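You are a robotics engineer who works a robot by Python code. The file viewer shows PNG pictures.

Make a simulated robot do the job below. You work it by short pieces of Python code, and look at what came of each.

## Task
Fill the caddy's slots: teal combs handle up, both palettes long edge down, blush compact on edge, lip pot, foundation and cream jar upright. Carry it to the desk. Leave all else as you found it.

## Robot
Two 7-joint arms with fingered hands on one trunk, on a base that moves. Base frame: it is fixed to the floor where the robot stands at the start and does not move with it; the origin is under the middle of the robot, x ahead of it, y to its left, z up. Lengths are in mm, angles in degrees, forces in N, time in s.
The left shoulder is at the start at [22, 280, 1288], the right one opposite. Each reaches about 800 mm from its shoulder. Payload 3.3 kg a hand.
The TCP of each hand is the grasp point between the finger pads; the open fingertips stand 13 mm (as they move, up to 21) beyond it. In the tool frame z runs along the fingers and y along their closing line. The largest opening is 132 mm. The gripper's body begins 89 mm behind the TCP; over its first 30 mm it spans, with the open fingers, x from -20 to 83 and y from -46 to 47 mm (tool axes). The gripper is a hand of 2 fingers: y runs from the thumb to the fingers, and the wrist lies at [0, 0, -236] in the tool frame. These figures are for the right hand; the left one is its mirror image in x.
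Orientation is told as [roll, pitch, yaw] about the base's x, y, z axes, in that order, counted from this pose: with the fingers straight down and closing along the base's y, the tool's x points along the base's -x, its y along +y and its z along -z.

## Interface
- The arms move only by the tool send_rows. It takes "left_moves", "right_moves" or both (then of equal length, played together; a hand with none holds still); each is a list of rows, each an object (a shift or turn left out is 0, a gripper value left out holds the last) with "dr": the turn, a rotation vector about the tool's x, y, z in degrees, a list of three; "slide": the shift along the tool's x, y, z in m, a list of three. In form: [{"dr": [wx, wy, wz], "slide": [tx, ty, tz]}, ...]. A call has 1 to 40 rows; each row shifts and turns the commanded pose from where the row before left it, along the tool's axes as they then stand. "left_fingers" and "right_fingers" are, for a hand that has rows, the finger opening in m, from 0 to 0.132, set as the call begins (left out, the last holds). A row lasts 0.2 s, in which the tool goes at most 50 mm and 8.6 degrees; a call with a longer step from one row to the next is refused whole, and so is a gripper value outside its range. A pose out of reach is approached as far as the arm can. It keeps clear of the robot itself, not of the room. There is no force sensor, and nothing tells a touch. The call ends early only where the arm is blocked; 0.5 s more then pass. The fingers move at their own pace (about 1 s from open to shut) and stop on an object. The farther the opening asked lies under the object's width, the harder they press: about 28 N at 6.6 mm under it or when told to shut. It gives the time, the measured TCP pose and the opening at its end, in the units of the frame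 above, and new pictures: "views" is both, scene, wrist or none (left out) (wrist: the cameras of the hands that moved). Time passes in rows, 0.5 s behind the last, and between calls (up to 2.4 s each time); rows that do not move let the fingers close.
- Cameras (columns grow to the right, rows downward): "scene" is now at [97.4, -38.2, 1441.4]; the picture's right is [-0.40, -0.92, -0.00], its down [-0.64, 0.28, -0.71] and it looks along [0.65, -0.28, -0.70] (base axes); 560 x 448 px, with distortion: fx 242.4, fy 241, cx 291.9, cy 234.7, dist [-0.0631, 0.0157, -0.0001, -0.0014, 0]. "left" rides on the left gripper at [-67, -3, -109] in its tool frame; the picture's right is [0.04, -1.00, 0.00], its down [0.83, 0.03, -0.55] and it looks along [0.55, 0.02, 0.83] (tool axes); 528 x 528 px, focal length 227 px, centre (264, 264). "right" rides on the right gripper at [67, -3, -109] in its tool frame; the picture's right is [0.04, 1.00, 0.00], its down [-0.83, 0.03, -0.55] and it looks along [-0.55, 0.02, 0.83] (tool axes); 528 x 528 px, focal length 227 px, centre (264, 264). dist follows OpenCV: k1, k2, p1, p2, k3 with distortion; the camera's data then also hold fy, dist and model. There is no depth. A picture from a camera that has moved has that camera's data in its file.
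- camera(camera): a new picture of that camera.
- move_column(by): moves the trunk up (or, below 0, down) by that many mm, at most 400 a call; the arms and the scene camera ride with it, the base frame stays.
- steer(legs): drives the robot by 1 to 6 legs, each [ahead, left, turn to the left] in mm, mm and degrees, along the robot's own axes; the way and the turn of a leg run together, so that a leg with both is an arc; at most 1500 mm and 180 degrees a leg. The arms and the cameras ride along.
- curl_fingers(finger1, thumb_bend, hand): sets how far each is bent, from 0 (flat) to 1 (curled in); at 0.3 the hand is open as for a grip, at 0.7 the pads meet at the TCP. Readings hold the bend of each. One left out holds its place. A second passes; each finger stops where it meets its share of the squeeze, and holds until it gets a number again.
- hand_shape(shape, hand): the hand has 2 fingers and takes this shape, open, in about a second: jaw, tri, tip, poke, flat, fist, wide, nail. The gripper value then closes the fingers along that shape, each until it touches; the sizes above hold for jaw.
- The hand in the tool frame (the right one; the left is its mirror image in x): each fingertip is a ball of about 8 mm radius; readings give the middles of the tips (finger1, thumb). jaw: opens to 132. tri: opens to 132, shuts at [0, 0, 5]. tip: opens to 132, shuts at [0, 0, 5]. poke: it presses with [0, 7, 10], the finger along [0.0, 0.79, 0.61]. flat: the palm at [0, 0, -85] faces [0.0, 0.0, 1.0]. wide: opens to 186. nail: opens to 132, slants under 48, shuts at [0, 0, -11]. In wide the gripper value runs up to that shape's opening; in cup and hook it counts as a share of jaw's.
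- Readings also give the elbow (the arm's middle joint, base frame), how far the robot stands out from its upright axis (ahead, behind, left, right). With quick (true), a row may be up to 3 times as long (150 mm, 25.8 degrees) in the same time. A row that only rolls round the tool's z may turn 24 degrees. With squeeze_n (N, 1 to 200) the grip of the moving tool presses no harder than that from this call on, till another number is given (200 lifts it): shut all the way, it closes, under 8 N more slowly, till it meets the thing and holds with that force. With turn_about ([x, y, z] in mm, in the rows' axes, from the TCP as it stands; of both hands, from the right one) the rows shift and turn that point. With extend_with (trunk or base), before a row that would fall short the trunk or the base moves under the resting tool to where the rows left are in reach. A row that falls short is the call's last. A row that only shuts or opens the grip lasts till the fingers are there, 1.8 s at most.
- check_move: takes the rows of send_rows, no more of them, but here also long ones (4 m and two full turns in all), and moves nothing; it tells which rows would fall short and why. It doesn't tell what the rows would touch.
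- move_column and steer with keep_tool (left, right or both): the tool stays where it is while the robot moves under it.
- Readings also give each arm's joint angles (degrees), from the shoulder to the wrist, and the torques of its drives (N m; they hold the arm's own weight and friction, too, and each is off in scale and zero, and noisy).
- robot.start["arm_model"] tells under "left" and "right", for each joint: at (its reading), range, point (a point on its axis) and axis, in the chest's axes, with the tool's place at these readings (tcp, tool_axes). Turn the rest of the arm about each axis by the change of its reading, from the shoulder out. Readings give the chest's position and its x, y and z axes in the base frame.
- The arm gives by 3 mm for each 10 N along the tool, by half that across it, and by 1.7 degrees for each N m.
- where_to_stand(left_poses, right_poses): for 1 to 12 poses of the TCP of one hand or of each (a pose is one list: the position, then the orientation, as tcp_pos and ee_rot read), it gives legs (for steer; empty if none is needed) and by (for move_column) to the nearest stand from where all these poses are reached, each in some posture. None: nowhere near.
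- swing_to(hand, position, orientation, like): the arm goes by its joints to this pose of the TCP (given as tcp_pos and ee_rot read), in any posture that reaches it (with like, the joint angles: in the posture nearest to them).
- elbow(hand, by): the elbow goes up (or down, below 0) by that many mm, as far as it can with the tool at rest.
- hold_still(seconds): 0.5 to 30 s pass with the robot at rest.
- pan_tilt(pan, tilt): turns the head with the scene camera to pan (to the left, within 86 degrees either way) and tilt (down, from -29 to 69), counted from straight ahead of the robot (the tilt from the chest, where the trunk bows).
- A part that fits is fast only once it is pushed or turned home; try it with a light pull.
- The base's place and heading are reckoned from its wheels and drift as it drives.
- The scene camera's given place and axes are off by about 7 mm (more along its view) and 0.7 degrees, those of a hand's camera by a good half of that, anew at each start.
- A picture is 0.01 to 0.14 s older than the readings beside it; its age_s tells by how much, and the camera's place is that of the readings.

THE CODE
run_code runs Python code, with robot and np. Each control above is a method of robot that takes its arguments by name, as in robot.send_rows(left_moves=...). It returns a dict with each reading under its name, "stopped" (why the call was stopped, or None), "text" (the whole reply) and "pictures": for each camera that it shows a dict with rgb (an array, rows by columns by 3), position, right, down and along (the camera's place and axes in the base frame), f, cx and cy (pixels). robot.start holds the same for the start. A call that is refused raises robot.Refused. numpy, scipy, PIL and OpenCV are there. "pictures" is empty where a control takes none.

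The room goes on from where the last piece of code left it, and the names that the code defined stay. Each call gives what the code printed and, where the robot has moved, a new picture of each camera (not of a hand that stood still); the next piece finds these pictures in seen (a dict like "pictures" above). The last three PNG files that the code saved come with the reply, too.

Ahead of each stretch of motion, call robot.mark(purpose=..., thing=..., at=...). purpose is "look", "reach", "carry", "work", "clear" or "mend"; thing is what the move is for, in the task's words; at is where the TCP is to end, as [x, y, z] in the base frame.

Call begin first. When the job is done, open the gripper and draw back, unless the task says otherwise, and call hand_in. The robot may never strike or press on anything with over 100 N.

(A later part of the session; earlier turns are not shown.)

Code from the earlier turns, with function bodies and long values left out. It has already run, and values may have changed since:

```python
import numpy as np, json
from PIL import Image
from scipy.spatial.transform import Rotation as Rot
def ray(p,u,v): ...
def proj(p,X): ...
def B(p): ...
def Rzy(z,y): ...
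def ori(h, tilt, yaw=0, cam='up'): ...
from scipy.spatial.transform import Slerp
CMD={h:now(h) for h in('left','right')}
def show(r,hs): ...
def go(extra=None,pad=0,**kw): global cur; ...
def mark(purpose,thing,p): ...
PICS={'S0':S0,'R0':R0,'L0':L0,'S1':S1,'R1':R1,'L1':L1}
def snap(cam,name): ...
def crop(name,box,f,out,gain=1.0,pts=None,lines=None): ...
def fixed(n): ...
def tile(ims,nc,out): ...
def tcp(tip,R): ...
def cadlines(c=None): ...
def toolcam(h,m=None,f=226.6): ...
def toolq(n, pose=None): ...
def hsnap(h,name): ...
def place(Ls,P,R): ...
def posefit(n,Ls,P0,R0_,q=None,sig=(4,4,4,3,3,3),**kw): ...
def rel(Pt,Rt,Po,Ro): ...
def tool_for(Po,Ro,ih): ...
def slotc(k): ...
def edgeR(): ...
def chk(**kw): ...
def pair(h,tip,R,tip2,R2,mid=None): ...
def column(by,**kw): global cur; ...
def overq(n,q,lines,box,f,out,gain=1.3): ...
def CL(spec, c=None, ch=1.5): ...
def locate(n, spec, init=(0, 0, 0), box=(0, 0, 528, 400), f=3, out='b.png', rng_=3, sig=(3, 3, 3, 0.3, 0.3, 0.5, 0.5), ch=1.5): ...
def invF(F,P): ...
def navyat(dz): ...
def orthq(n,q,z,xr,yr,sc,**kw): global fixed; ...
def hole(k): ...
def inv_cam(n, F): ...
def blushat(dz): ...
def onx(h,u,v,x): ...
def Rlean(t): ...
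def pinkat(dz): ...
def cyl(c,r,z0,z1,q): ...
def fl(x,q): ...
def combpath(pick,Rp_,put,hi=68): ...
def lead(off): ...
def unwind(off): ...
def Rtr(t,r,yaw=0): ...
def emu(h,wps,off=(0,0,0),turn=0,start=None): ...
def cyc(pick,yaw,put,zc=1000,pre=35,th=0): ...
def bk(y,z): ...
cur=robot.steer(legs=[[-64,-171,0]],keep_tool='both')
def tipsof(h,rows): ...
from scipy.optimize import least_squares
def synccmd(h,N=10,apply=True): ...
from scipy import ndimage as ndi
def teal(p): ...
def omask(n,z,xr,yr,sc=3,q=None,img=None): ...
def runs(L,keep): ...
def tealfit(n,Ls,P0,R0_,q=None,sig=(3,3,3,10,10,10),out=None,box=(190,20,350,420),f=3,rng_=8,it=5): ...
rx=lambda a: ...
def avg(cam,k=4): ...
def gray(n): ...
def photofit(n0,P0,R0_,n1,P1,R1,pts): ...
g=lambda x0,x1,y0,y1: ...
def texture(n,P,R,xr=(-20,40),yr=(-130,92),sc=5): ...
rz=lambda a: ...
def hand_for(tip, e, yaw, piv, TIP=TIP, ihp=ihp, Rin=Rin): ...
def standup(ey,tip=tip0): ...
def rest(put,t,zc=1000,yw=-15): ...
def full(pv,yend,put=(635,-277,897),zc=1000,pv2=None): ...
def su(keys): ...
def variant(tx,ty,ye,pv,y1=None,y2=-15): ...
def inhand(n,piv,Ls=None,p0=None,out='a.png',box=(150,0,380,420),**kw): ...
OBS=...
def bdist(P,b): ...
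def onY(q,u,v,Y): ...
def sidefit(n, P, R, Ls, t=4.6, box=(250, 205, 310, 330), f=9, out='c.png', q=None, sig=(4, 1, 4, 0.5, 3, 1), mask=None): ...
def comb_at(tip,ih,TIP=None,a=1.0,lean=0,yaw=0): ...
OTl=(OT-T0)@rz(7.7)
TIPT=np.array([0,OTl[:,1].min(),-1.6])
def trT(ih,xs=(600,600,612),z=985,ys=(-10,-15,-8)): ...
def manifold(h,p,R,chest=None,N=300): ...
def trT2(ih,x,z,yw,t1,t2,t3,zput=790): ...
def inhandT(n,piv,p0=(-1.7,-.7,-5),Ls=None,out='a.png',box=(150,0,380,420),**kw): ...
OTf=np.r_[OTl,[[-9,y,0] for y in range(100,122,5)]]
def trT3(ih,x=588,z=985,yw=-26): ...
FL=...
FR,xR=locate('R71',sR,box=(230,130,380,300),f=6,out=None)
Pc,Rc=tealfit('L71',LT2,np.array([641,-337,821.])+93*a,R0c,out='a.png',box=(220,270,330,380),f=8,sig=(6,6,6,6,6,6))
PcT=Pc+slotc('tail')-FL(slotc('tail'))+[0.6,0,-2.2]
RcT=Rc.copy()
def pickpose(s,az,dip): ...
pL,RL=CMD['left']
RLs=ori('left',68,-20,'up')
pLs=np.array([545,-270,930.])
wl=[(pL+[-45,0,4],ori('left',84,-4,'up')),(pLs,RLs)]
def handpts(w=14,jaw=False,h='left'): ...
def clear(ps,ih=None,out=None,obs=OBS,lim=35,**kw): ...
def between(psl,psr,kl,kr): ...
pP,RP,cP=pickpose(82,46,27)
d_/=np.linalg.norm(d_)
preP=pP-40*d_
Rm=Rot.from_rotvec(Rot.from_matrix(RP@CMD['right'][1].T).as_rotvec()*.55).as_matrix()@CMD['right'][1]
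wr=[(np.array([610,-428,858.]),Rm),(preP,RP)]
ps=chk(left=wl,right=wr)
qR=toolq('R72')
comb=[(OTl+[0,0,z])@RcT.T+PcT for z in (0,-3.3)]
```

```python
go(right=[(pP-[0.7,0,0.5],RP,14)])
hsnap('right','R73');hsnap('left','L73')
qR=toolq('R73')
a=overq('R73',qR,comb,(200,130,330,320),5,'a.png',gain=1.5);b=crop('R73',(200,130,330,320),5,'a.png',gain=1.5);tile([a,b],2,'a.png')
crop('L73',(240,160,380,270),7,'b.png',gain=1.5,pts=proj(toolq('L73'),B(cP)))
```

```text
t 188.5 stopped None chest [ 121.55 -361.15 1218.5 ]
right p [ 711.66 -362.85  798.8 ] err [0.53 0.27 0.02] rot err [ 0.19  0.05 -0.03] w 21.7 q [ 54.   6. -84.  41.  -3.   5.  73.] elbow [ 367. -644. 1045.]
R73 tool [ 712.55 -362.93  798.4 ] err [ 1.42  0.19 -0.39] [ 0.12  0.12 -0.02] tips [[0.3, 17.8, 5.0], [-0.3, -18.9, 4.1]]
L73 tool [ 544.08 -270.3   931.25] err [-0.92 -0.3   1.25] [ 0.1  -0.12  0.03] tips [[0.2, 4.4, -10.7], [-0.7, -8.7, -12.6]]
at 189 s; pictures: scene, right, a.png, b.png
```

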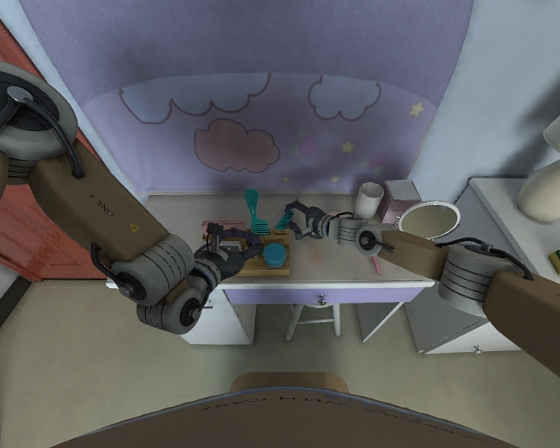

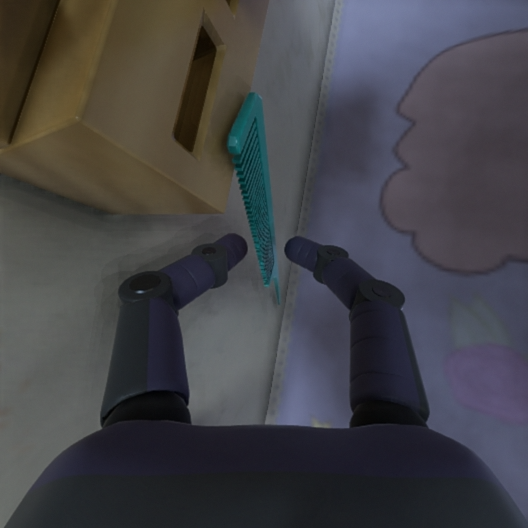

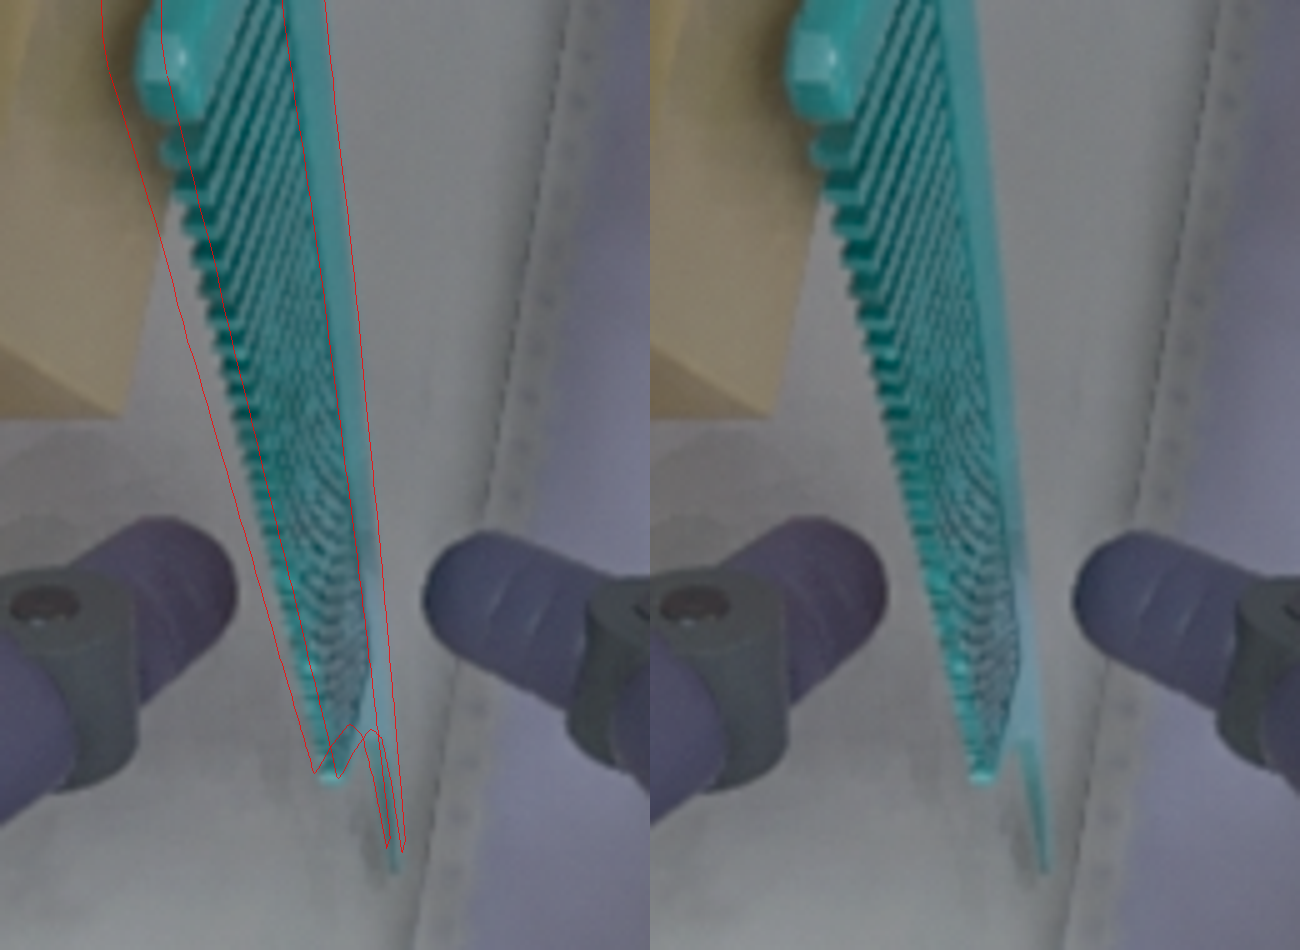

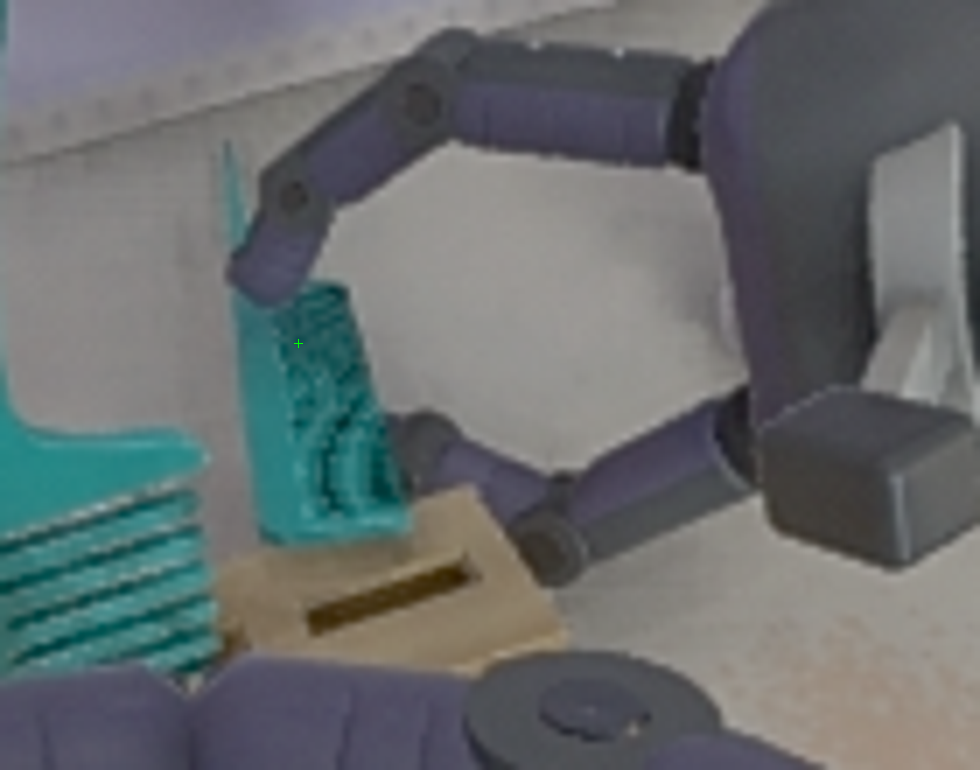

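```python
p,Rt=CMD['right']
go(right=[(p+Rt@[0,1.4,1.2],Rt,2)],extra=dict(right_fingers=0.0,squeeze_n=7),pad=4)
hsnap('right','R74');hsnap('left','L74');print(cur['right_fingertips'])
a=crop('R74',(200,70,330,320),4,'a.png',gain=1.5)
crop('L74',(240,160,380,270),7,'b.png',gain=1.5)
```

```text
t 190.9 stopped None chest [ 121.33 -361.13 1218.5 ]
right p [ 712.53 -361.22  800.1 ] err [-0.02  0.92  0.65] rot err [0.19 0.05 0.07] w 1.7 q [ 54.   6. -84.  41.  -3.   5.  73.] elbow [ 366. -645. 1043.]
R74 tool [ 712.81 -361.7   799.88] err [0.27 0.44 0.43] [0.19 0.09 0.08] tips [[-0.1, 7.1, 4.6], [0.6, -8.5, 3.7]]
L74 tool [ 544.09 -270.31  931.35] err [-0.91 -0.31  1.35] [ 0.09 -0.13  0.03] tips [[0.2, 4.4, -10.7], [-0.7, -8.7, -12.6]]
[[-0.1, 7.1, 4.6], [0.6, -8.5, 3.7]]
at 191 s; pictures: scene, right, a.png, b.png
```

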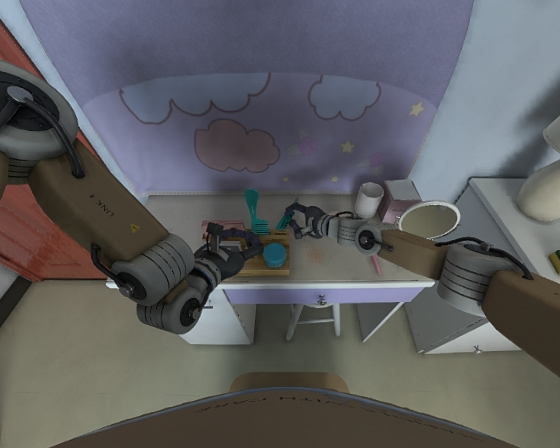

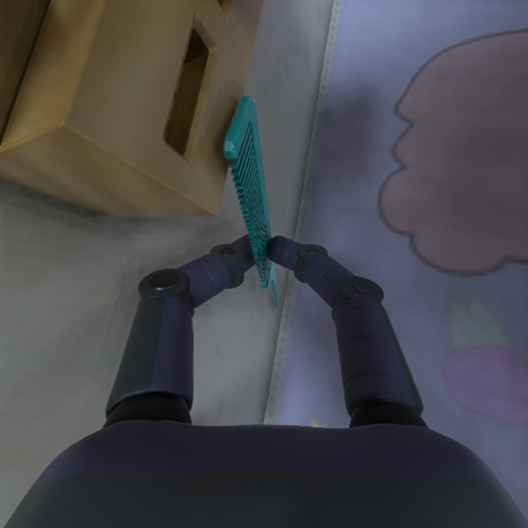

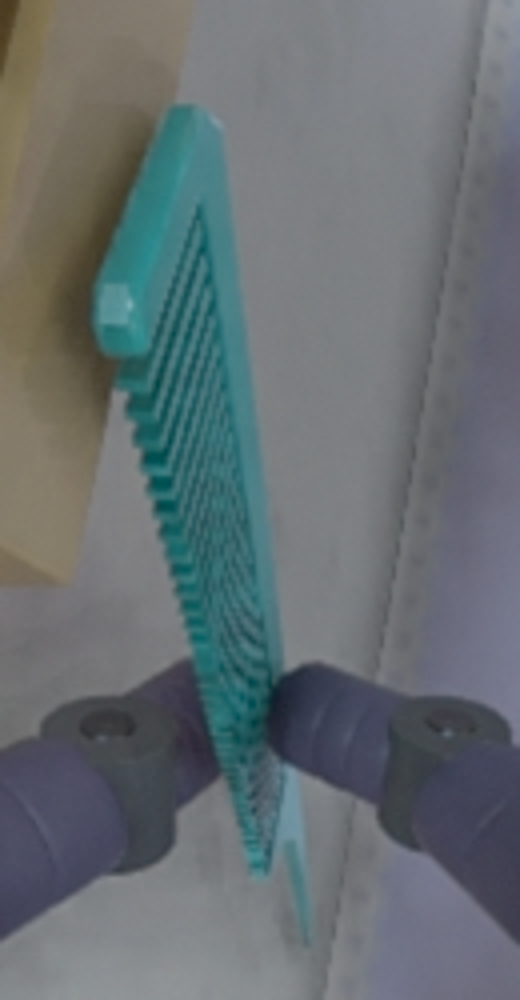

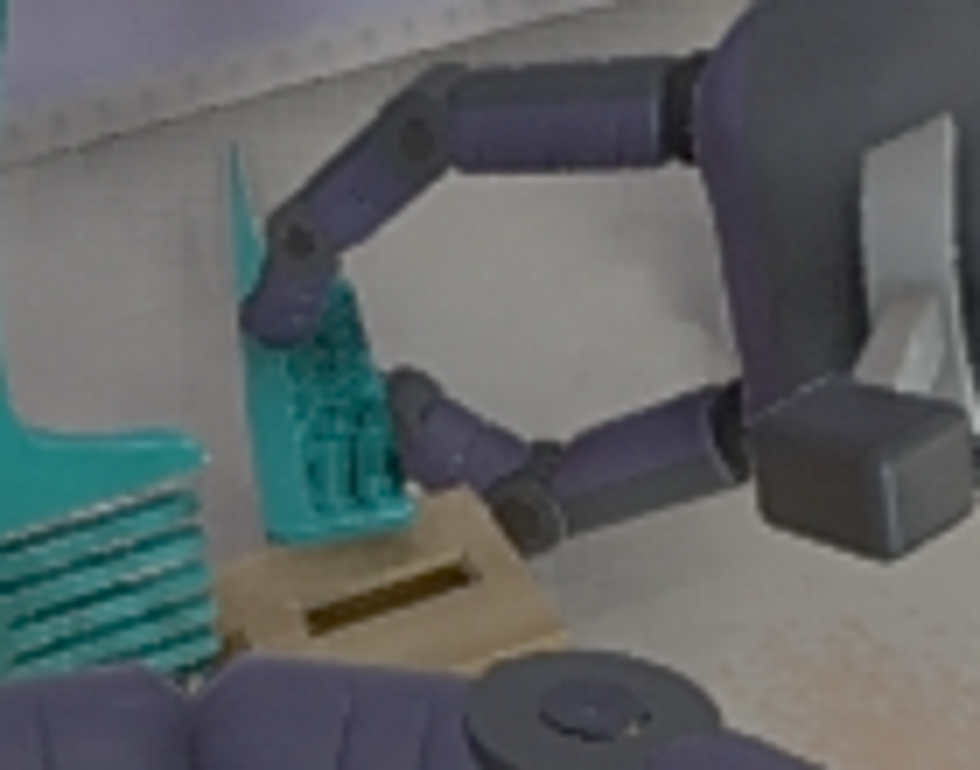

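```python
p,Rt=CMD['right']
go(right=[(p+[0,0,12],Rt,8),(p+[-8,-14,42],Rt,16)])
hsnap('right','R75');hsnap('left','L75');print(cur['right_fingertips'])
a=crop('R74',(200,70,330,320),4,'a.png',gain=1.5);b=crop('R75',(200,70,330,320),4,'a.png',gain=1.5);tile([a,b],2,'a.png')
crop('L75',(240,110,400,250),6,'b.png',gain=1.5)
```

```text
t 192.4 stopped None chest [ 121.63 -361.33 1219.  ]
right p [ 704.55 -377.88  840.7 ] err [ 0.01 -1.74 -0.75] rot err [ 0.19  0.05 -0.03] w 1.9 q [ 57.  16. -84.  61.  -6.  -5.  77.] elbow [ 374. -695. 1060.]
R75 tool [ 704.35 -375.61  840.91] err [-0.2   0.54 -0.54] [0.18 0.02 0.02] tips [[-0.1, 7.1, 4.6], [0.6, -8.5, 3.7]]
L75 tool [ 544.26 -270.44  931.36] err [-0.74 -0.44  1.36] [ 0.1  -0.13  0.03] tips [[0.2, 4.4, -10.7], [-0.7, -8.7, -12.6]]
[[-0.1, 7.1, 4.6], [0.6, -8.5, 3.7]]
at 192 s; pictures: scene, right, a.png, b.png
```

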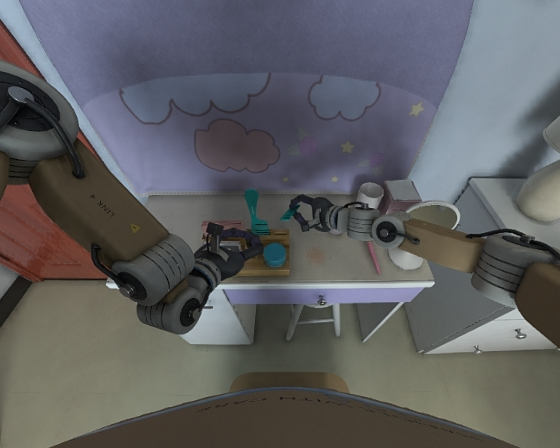

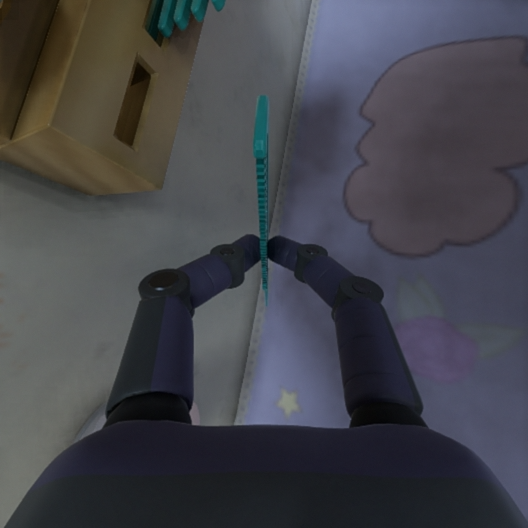

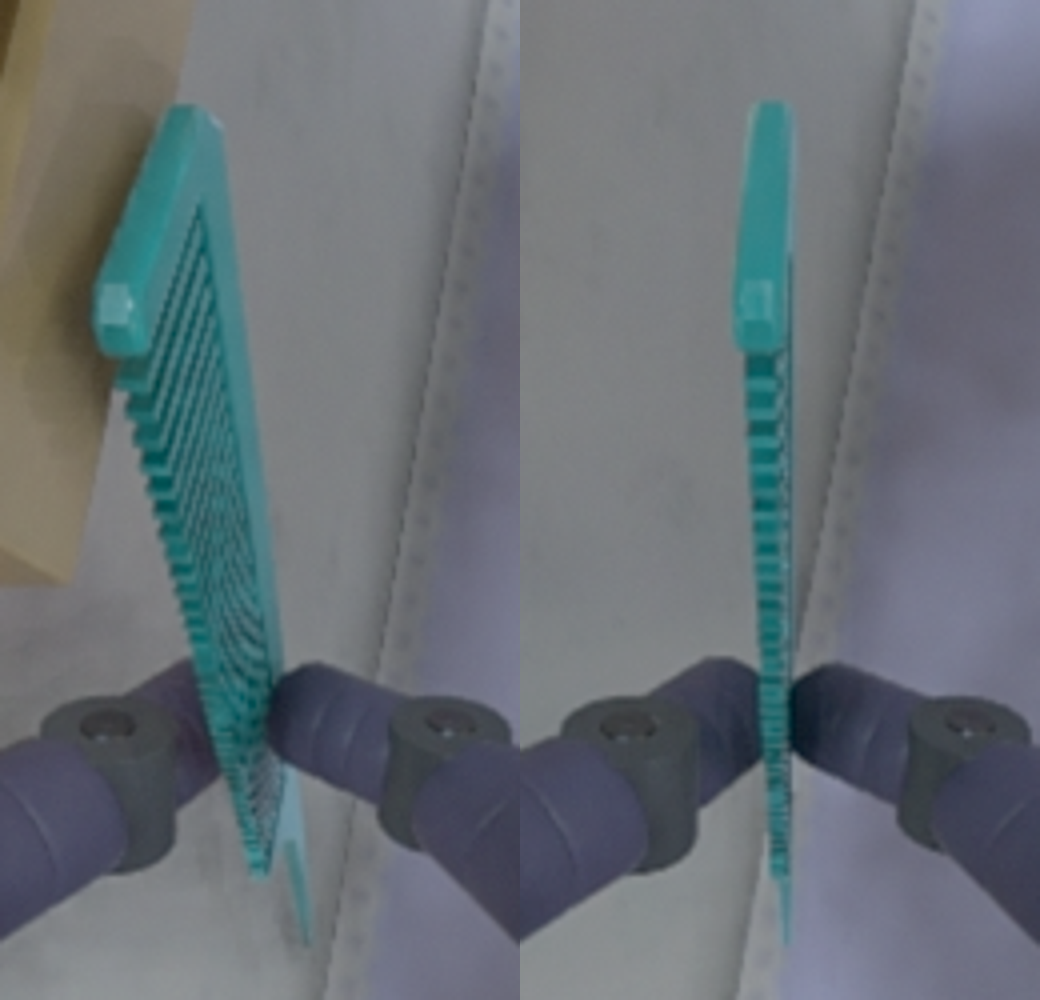

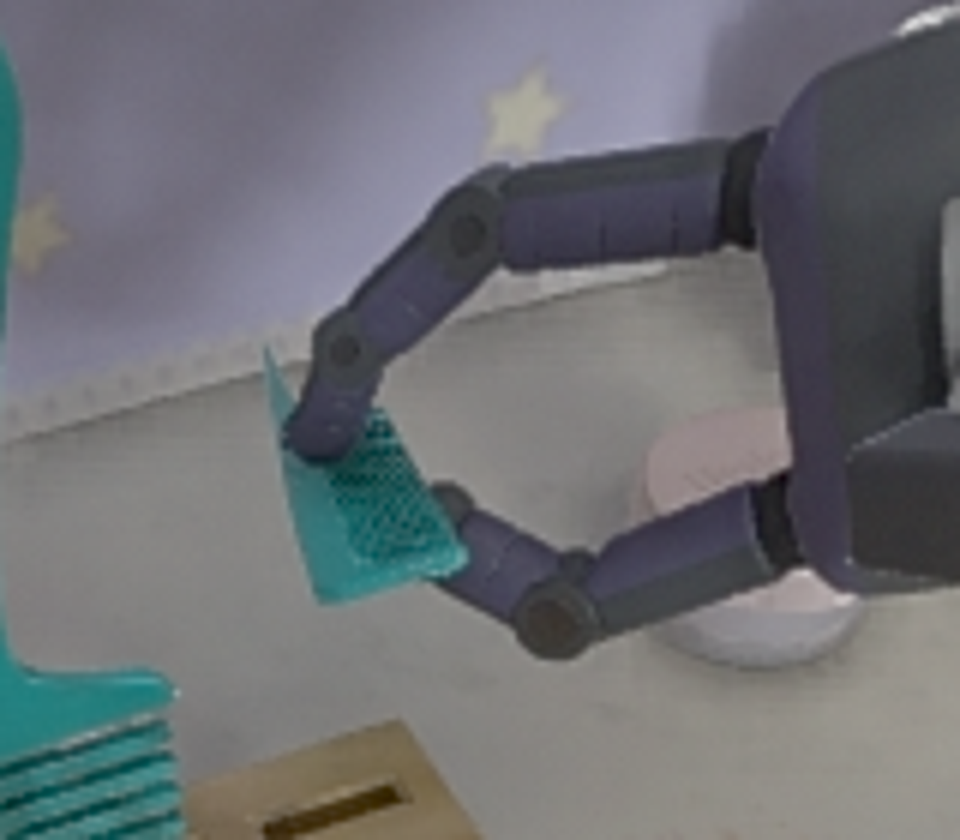

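```python
def ihR(x):
    # x: pinch point in the comb (lx, ly), angle between fingers and tail, two small tilts
    a=np.radians(x[2]);ty=np.array([-np.sin(a),0,np.cos(a)]);tz=np.array([0,1.,0]);Rc=np.c_[np.cross(ty,tz),ty,tz]
    Rc=Rot.from_rotvec([x[3],0,x[4]],degrees=True).as_matrix()@Rc
    return np.array([0,-.7,4.2])-Rc@[x[0],x[1],-1.6],Rc
def fitR(nR,nL,x0,featR=None,out='a.png',box=(240,110,400,250),f=6,keep=None,rng_=3):
    Pt,Rt=PICS[nR]['cmd'];qL=toolq(nL);cR=toolcam('right');x=np.r_[x0,0,0,0];t=teal(PICS[nL]);Ls=runs(OTl,keep)
    def F(x,L): p,R=ihR(x);return ((L+[0,0,-.8])@R.T+p)@Rt.T+Pt+x[5:8]
    for k in range(5):
        uv=[proj(qL,B(F(x,L))) for L in Ls];U=np.concatenate(uv);tg=np.concatenate([np.gradient(u,axis=0) for u in uv])
        N=np.c_[-tg[:,1],tg[:,0]];N/=np.linalg.norm(N,axis=1)[:,None]+1e-9
        ts=np.arange(-rng_-.5,rng_+.51,.1);S=U[:,None]+ts[None,:,None]*N[:,None]
        v=ndi.map_coordinates(t,[S[...,1],S[...,0]],order=1);g=np.abs(v[:,10:]-v[:,:-10]);kk=g.argmax(1);ok=(kk>0)&(kk<g.shape[1]-1)&(g.max(1)>.2);pts=S[np.arange(len(kk)),kk+5]
        def res(x_):
            r=((np.concatenate([proj(qL,B(F(x_,L))) for L in Ls])-pts)*N).sum(1)[ok]/1.
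            p,R=ihR(x_);r2=[(proj(cR,p+R@np.array(l))[0]-uv_)/.7 for l,uv_ in featR or []]
            return np.r_[r,np.ravel(r2),x_[5:8]/1.2,x_[3:5]/4,(x_[:2]-x0[:2])/4]
        o=least_squares(res,x,loss='soft_l1');x=o.x;rng_=max(1.5,rng_*.7)
    overq(nL,qL,[F(x,OTl)],box,f,out,gain=1.5);p,R=ihR(x)
    print('x',x.round(2),'feat',[(proj(cR,p+R@np.array(l))[0]-uv_).round(1) for l,uv_ in featR or []]);return x
c4=lambda u,v:(200+(u-520)/4-.5,70+v/4-.5)
ft=[((-11.5,-92.6,-1.6),c4(772,103)),((14,-91,-1.6),c4(758,318)),((13.3,11,-1.6),c4(779,876)),((-9,120,-1.6),c4(787,945))]
x75=fitR('R75','L75',np.array([-2,-11,62,0,0.]),ft,keep=lambda L:(L[:,1]<-25)&(L[:,1]>-90))
cur=robot.hand_shape(shape='jaw',hand='left');show(cur,['left','right']);print(cur['left_fingertips'])
hsnap('left','L76');Image.fromarray(PICS['L76']['rgb']).resize((1056,1056),Image.BICUBIC).save('b.png')
```

```text
x [ -1.32 -16.09  61.19  -2.6   -2.33   0.03  -0.56   0.47] feat [array([ 0.3, -1.8]), array([0.2, 2.6]), array([0.4, 0.1]), array([ 0.5, -0.5])]
t 193.3 stopped None chest [ 121.53 -361.37 1218.9 ]
left p [ 543.38 -270.27  931.6 ] err [-1.62 -0.27  1.6 ] rot err [ 0.   -0.11 -0.11] w 125.2 q [ 100.    3. -144.  127.  -29.  -89. -100.] elbow [ 431.  -87. 1241.]
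right p [ 704.35 -377.63  840.4 ] err [-0.19 -1.49 -1.05] rot err [0.19 0.05 0.07] w 1.9 q [ 56.  16. -84.  61.  -6.  -5.  77.] elbow [ 374. -695. 1060.]
[[0.3, 67.9, 6.6], [-0.1, -73.2, 5.0]]
L76 tool [ 544.16 -270.48  931.35] err [-0.84 -0.48  1.35] [ 0.1  -0.13  0.03] tips [[0.3, 67.9, 6.6], [-0.1, -73.2, 5.0]]
at 193 s; pictures: scene, left, a.png, b.png
```

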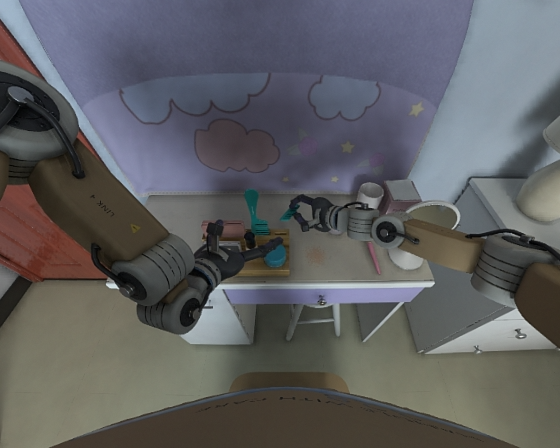

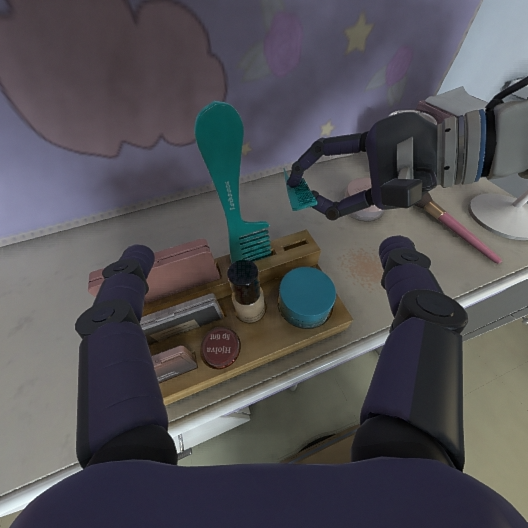

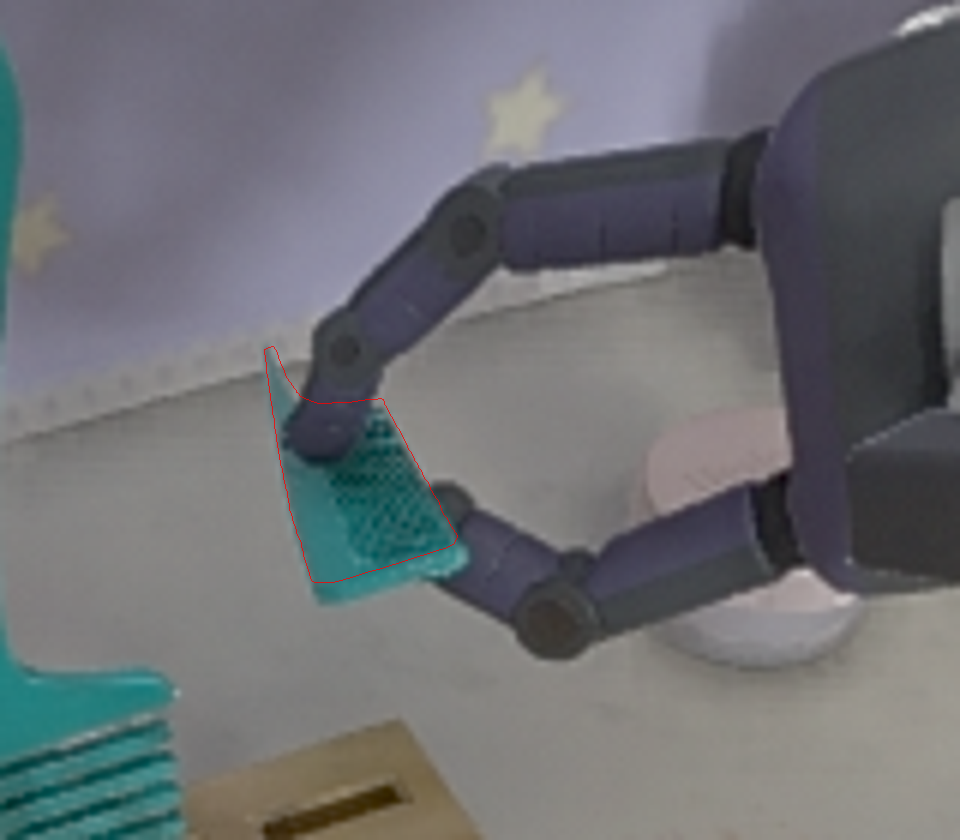

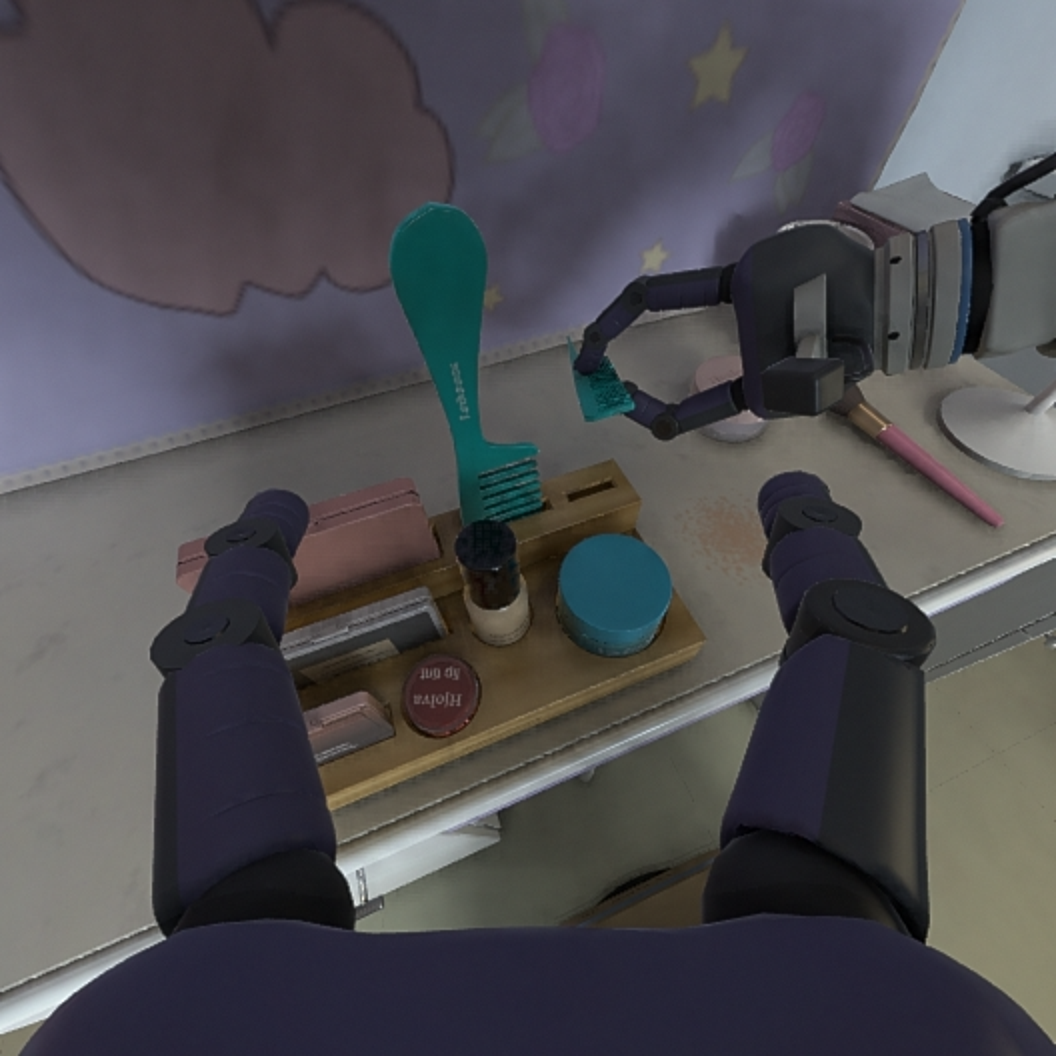

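```python
c=toolcam('left')
for nm,(u_,v_) in dict(dist=(408,258),kn=(435,306),distF=(122,269),knF=(104,316)).items():
    o,d=ray(c,u_,v_);print(nm,(o+d*(-10-o[0])/d[0]).round(1),end=' ')
print()
pL,RL=CMD['left'];pL=pL+[-1,-.3,1.4]
Cb=pL+RL@[0,-72,-9];n_=RL@[0,-np.sin(np.radians(8)),np.cos(np.radians(8))];v_=-RL[:,0];u_=np.cross(n_,v_)
def pivpose(dl,ep,L,off):
    d,e=np.radians(dl),np.radians(ep);z=-u_*np.cos(d)-v_*np.sin(d);R=Rzy(z,-n_)
    t=-u_*np.cos(e)+v_*np.sin(e);m=u_*np.sin(e)+v_*np.cos(e)
    return Cb-L*t+off*m-R@[0,-.7,4.2],R
x75[1]=-13;ihC=ihR(x75)
s0=pivpose(22,39,85,50);s1=pivpose(22,39,85,22)
arc_=[pivpose(22+23*k,39+51*k,85-9*k,20) for k in np.linspace(.15,1,6)]
p,Rt=CMD['right']
sl=Slerp([0,1],Rot.from_matrix([Rt,s0[1]]))
wr=[(np.array([655,-420,905.]),sl(.35).as_matrix()),(np.array([570,-440,935.]),sl(.8).as_matrix()),s0,(*s1,16)]
print(s0[0],s1[0],arc_[-1][0],arc_[-1][1][:,2])
ps=chk(right=wr);clear(ps['right'],ihC,OTf,w=9,jaw=True,h='right',lim=45)
HL=handpts(72,jaw=True);HLw=HL[:,:3]@RL.T+pL
print('comb to left hand',[round(float((np.linalg.norm(((OTf@ihC[1].T+ihC[0])@R.T+p)[:,None]-HLw,axis=2)-HL[:,3]).min())) for p,R in ps['right']])
ps=chk(right=wr+[(*a,12) for a in arc_]);between([(pL,RL)]*len(ps['right']),ps['right'],dict(w=72,jaw=True),dict(w=9,jaw=True,h='right'))
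Rcr=ori('right',45,90,'down')
after=[pivpose(45,90,70,42),(np.array([530,-395,912.]),ori('right',45,75,'down')),(np.array([622,-365,915.]),Rcr),(np.array([630,-343,908.]),Rcr),(np.array([630,-343,862.]),Rcr)]
print(emu('right',wr+arc_+after))
```

```text
dist [-10.  -65.6 -19. ] kn [-10.  -58.5 -49.6] distF [-10.   64.9 -19.9] knF [-10.   55.6 -49.5] 
[ 459.72 -423.02  928.21] [ 460.16 -404.61  907.11] [ 474.69 -345.8   868.52] [ 0.08  0.72 -0.69]
15 rows: ok
{('hand', 'rear'): (36.0, 0), ('comb', 'widehead'): (33.6, 0), ('hand', 'mirror'): (12.8, 4)}
comb to left hand [109, 97, 88, 83, 83, 85, 91, 94, 94, 87, 63, 38, 19, 3, -4]
21 rows: ok
hand to hand [np.float64(62.0), np.float64(66.0), np.float64(76.0), np.float64(90.0), np.float64(104.0), np.float64(108.0), np.float64(99.0), np.float64(92.0), np.float64(87.0), np.float64(78.0), np.float64(67.0), np.float64(64.0), np.float64(66.0), np.float64(61.0), np.float64(59.0), np.float64(58.0), np.float64(56.0), np.float64(51.0), np.float64(46.0), np.float64(38.0), np.float64(32.0)]
ok
at 193 s; pictures: scene
```

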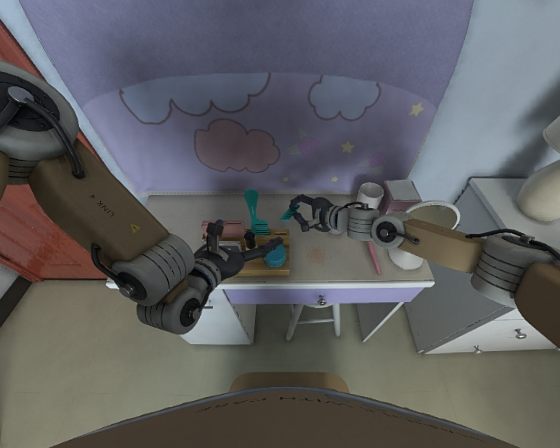

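```python
Cb=pL+RL@[0,-68,-12];n_=RL@[0,-np.sin(np.radians(14)),np.cos(np.radians(14))];u_=np.cross(n_,v_)
s0=pivpose(22,39,85,48);s1=pivpose(22,39,85,26)
arc_=[pivpose(22+23*k,39+51*k,85-9*k,20) for k in np.linspace(.15,1,6)]
sl=Slerp([0,1],Rot.from_matrix([Rt,s0[1]]))
wr=[(np.array([640,-405,905.]),sl(.35).as_matrix()),(np.array([550,-430,940.]),sl(.8).as_matrix()),s0,(*s1,16)]
ps=chk(right=wr);clear(ps['right'],ihC,OTf,w=9,jaw=True,h='right',lim=45)
print('comb to left hand',[round(float((np.linalg.norm(((OTf@ihC[1].T+ihC[0])@R.T+p)[:,None]-HLw,axis=2)-HL[:,3]).min())) for p,R in ps['right']])
ps=chk(right=wr+[(*a,12) for a in arc_]);between([(pL,RL)]*len(ps['right']),ps['right'],dict(w=72,jaw=True),dict(w=9,jaw=True,h='right'))
mark('mend','teal tail comb',arc_[-1][0])
go(right=wr,w=7.5)
hsnap('right','R77');hsnap('left','L77');snap('scene','S77')
Image.fromarray(PICS['R77']['rgb']).resize((1056,1056),Image.BICUBIC).save('a.png')
crop('S77',(190,200,390,330),5,'b.png',gain=1.3)
```

```text
14 rows: ok
{('hand', 'rear'): (33.8, 0), ('comb', 'wide'): (43.8, 0), ('comb', 'widehead'): (31.8, 0), ('hand', 'mirror'): (39.9, 3)}
comb to left hand [107, 90, 76, 65, 63, 67, 73, 75, 75, 64, 40, 19, 4, -3]
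21 rows: ok
hand to hand [np.float64(59.0), np.float64(57.0), np.float64(62.0), np.float64(73.0), np.float64(85.0), np.float64(87.0), np.float64(78.0), np.float64(72.0), np.float64(69.0), np.float64(63.0), np.float64(54.0), np.float64(58.0), np.float64(56.0), np.float64(53.0), np.float64(52.0), np.float64(52.0), np.float64(50.0), np.float64(46.0), np.float64(41.0), np.float64(33.0), np.float64(28.0)]
t 197.0 stopped None chest [ 121.8  -363.41 1217.2 ]
right p [ 450.79 -400.43  913.5 ] err [-0.97 -2.39 -1.07] rot err [0.06 0.3  0.11] w 1.9 q [  63.   48. -106.  126.    4.  -20.   -8.] elbow [ 321. -845. 1111.]
R77 tool [ 450.76 -399.02  913.58] err [-0.99 -0.98 -0.99] [0.02 0.27 0.01] tips [[-0.1, 7.1, 4.6], [0.6, -8.5, 3.7]]
L77 tool [ 545.32 -271.77  932.36] err [ 0.32 -1.77  2.36] [ 0.16 -0.08 -0.03] tips [[-0.4, 73.3, 5.0], [-0.5, -75.5, 5.1]]
at 197 s; pictures: scene, right, left, a.png, b.png
```

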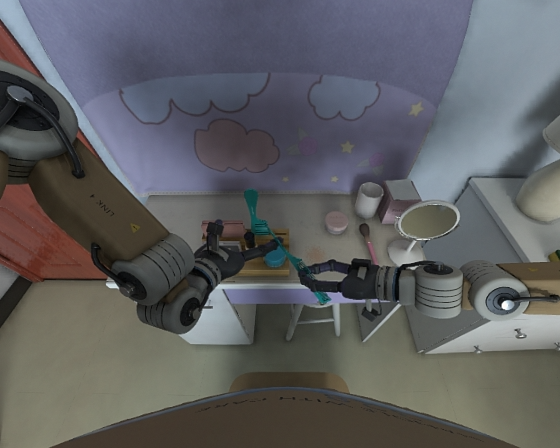

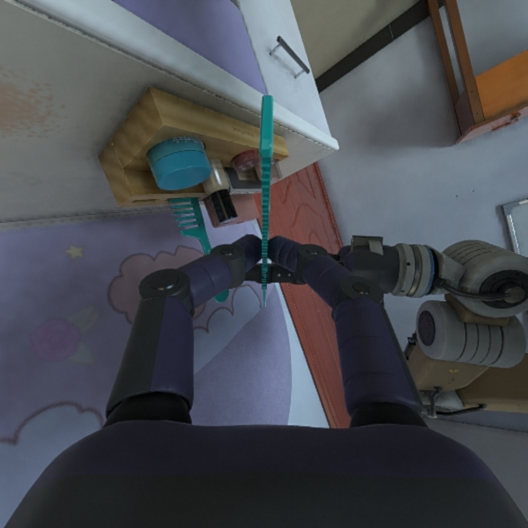

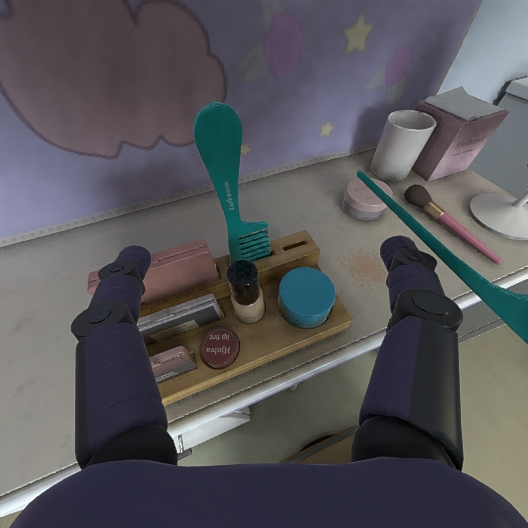

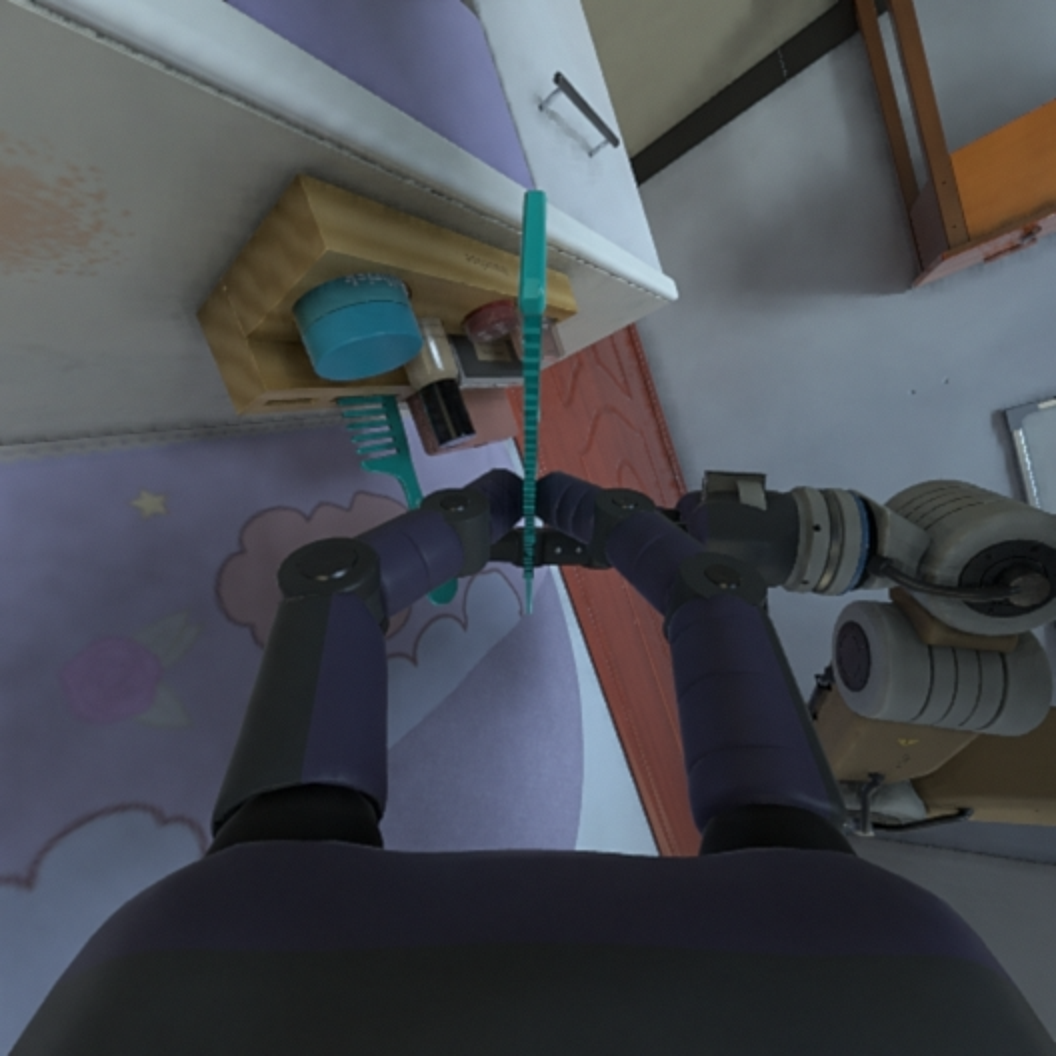

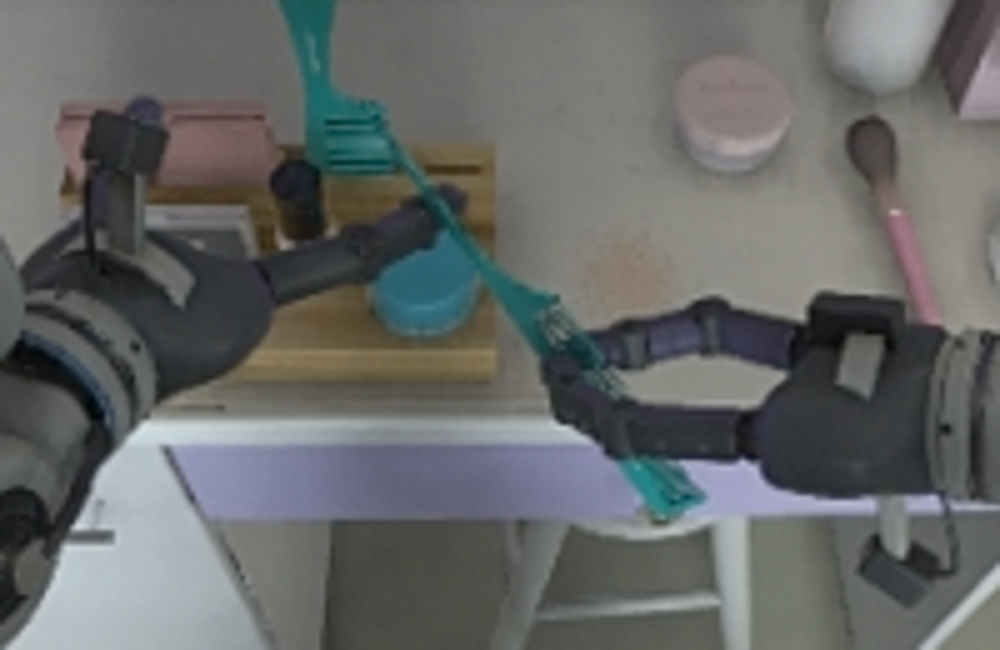

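```python
go(right=[(*a,9) for a in arc_[:2]],w=4)
hsnap('right','R78');hsnap('left','L78');snap('scene','S78')
a=crop('R77',(200,50,330,400),3,'a.png',gain=1.5);b=crop('R78',(200,50,330,400),3,'a.png',gain=1.5);tile([a,b],2,'a.png')
xx=x75.copy();xx[2]=61+74*.32;ih=ihR(xx);Pt,Rt=PICS['R78']['cmd']
overq('S78',fixed('S78'),[(OTl@ih[1].T+ih[0])@Rt.T+Pt],(230,200,370,330),7,'b.png')
overq('L78',toolq('L78'),[(OTl@ih[1].T+ih[0])@Rt.T+Pt],(330,120,528,420),3,'c.png')
```

```text
t 199.0 stopped None chest [ 118.98 -362.8  1216.4 ]
right p [ 455.77 -378.07  892.8 ] err [1.32 0.83 0.75] rot err [ 0.21  0.21 -0.13] w 2.3 q [  69.   41. -108.  121.   -5.  -22.    2.] elbow [ 351. -815. 1120.]
R78 tool [ 454.18 -379.03  892.44] err [-0.26 -0.13  0.39] [ 0.12  0.37 -0.2 ] tips [[-0.1, 5.8, 5.1], [0.6, -8.5, 3.7]]
L78 tool [ 545.39 -271.4   932.16] err [ 0.39 -1.4   2.16] [ 0.16 -0.07 -0.02] tips [[-0.4, 73.3, 5.0], [-0.5, -74.0, 4.8]]
at 199 s; pictures: scene, right, a.png, b.png, c.png
```

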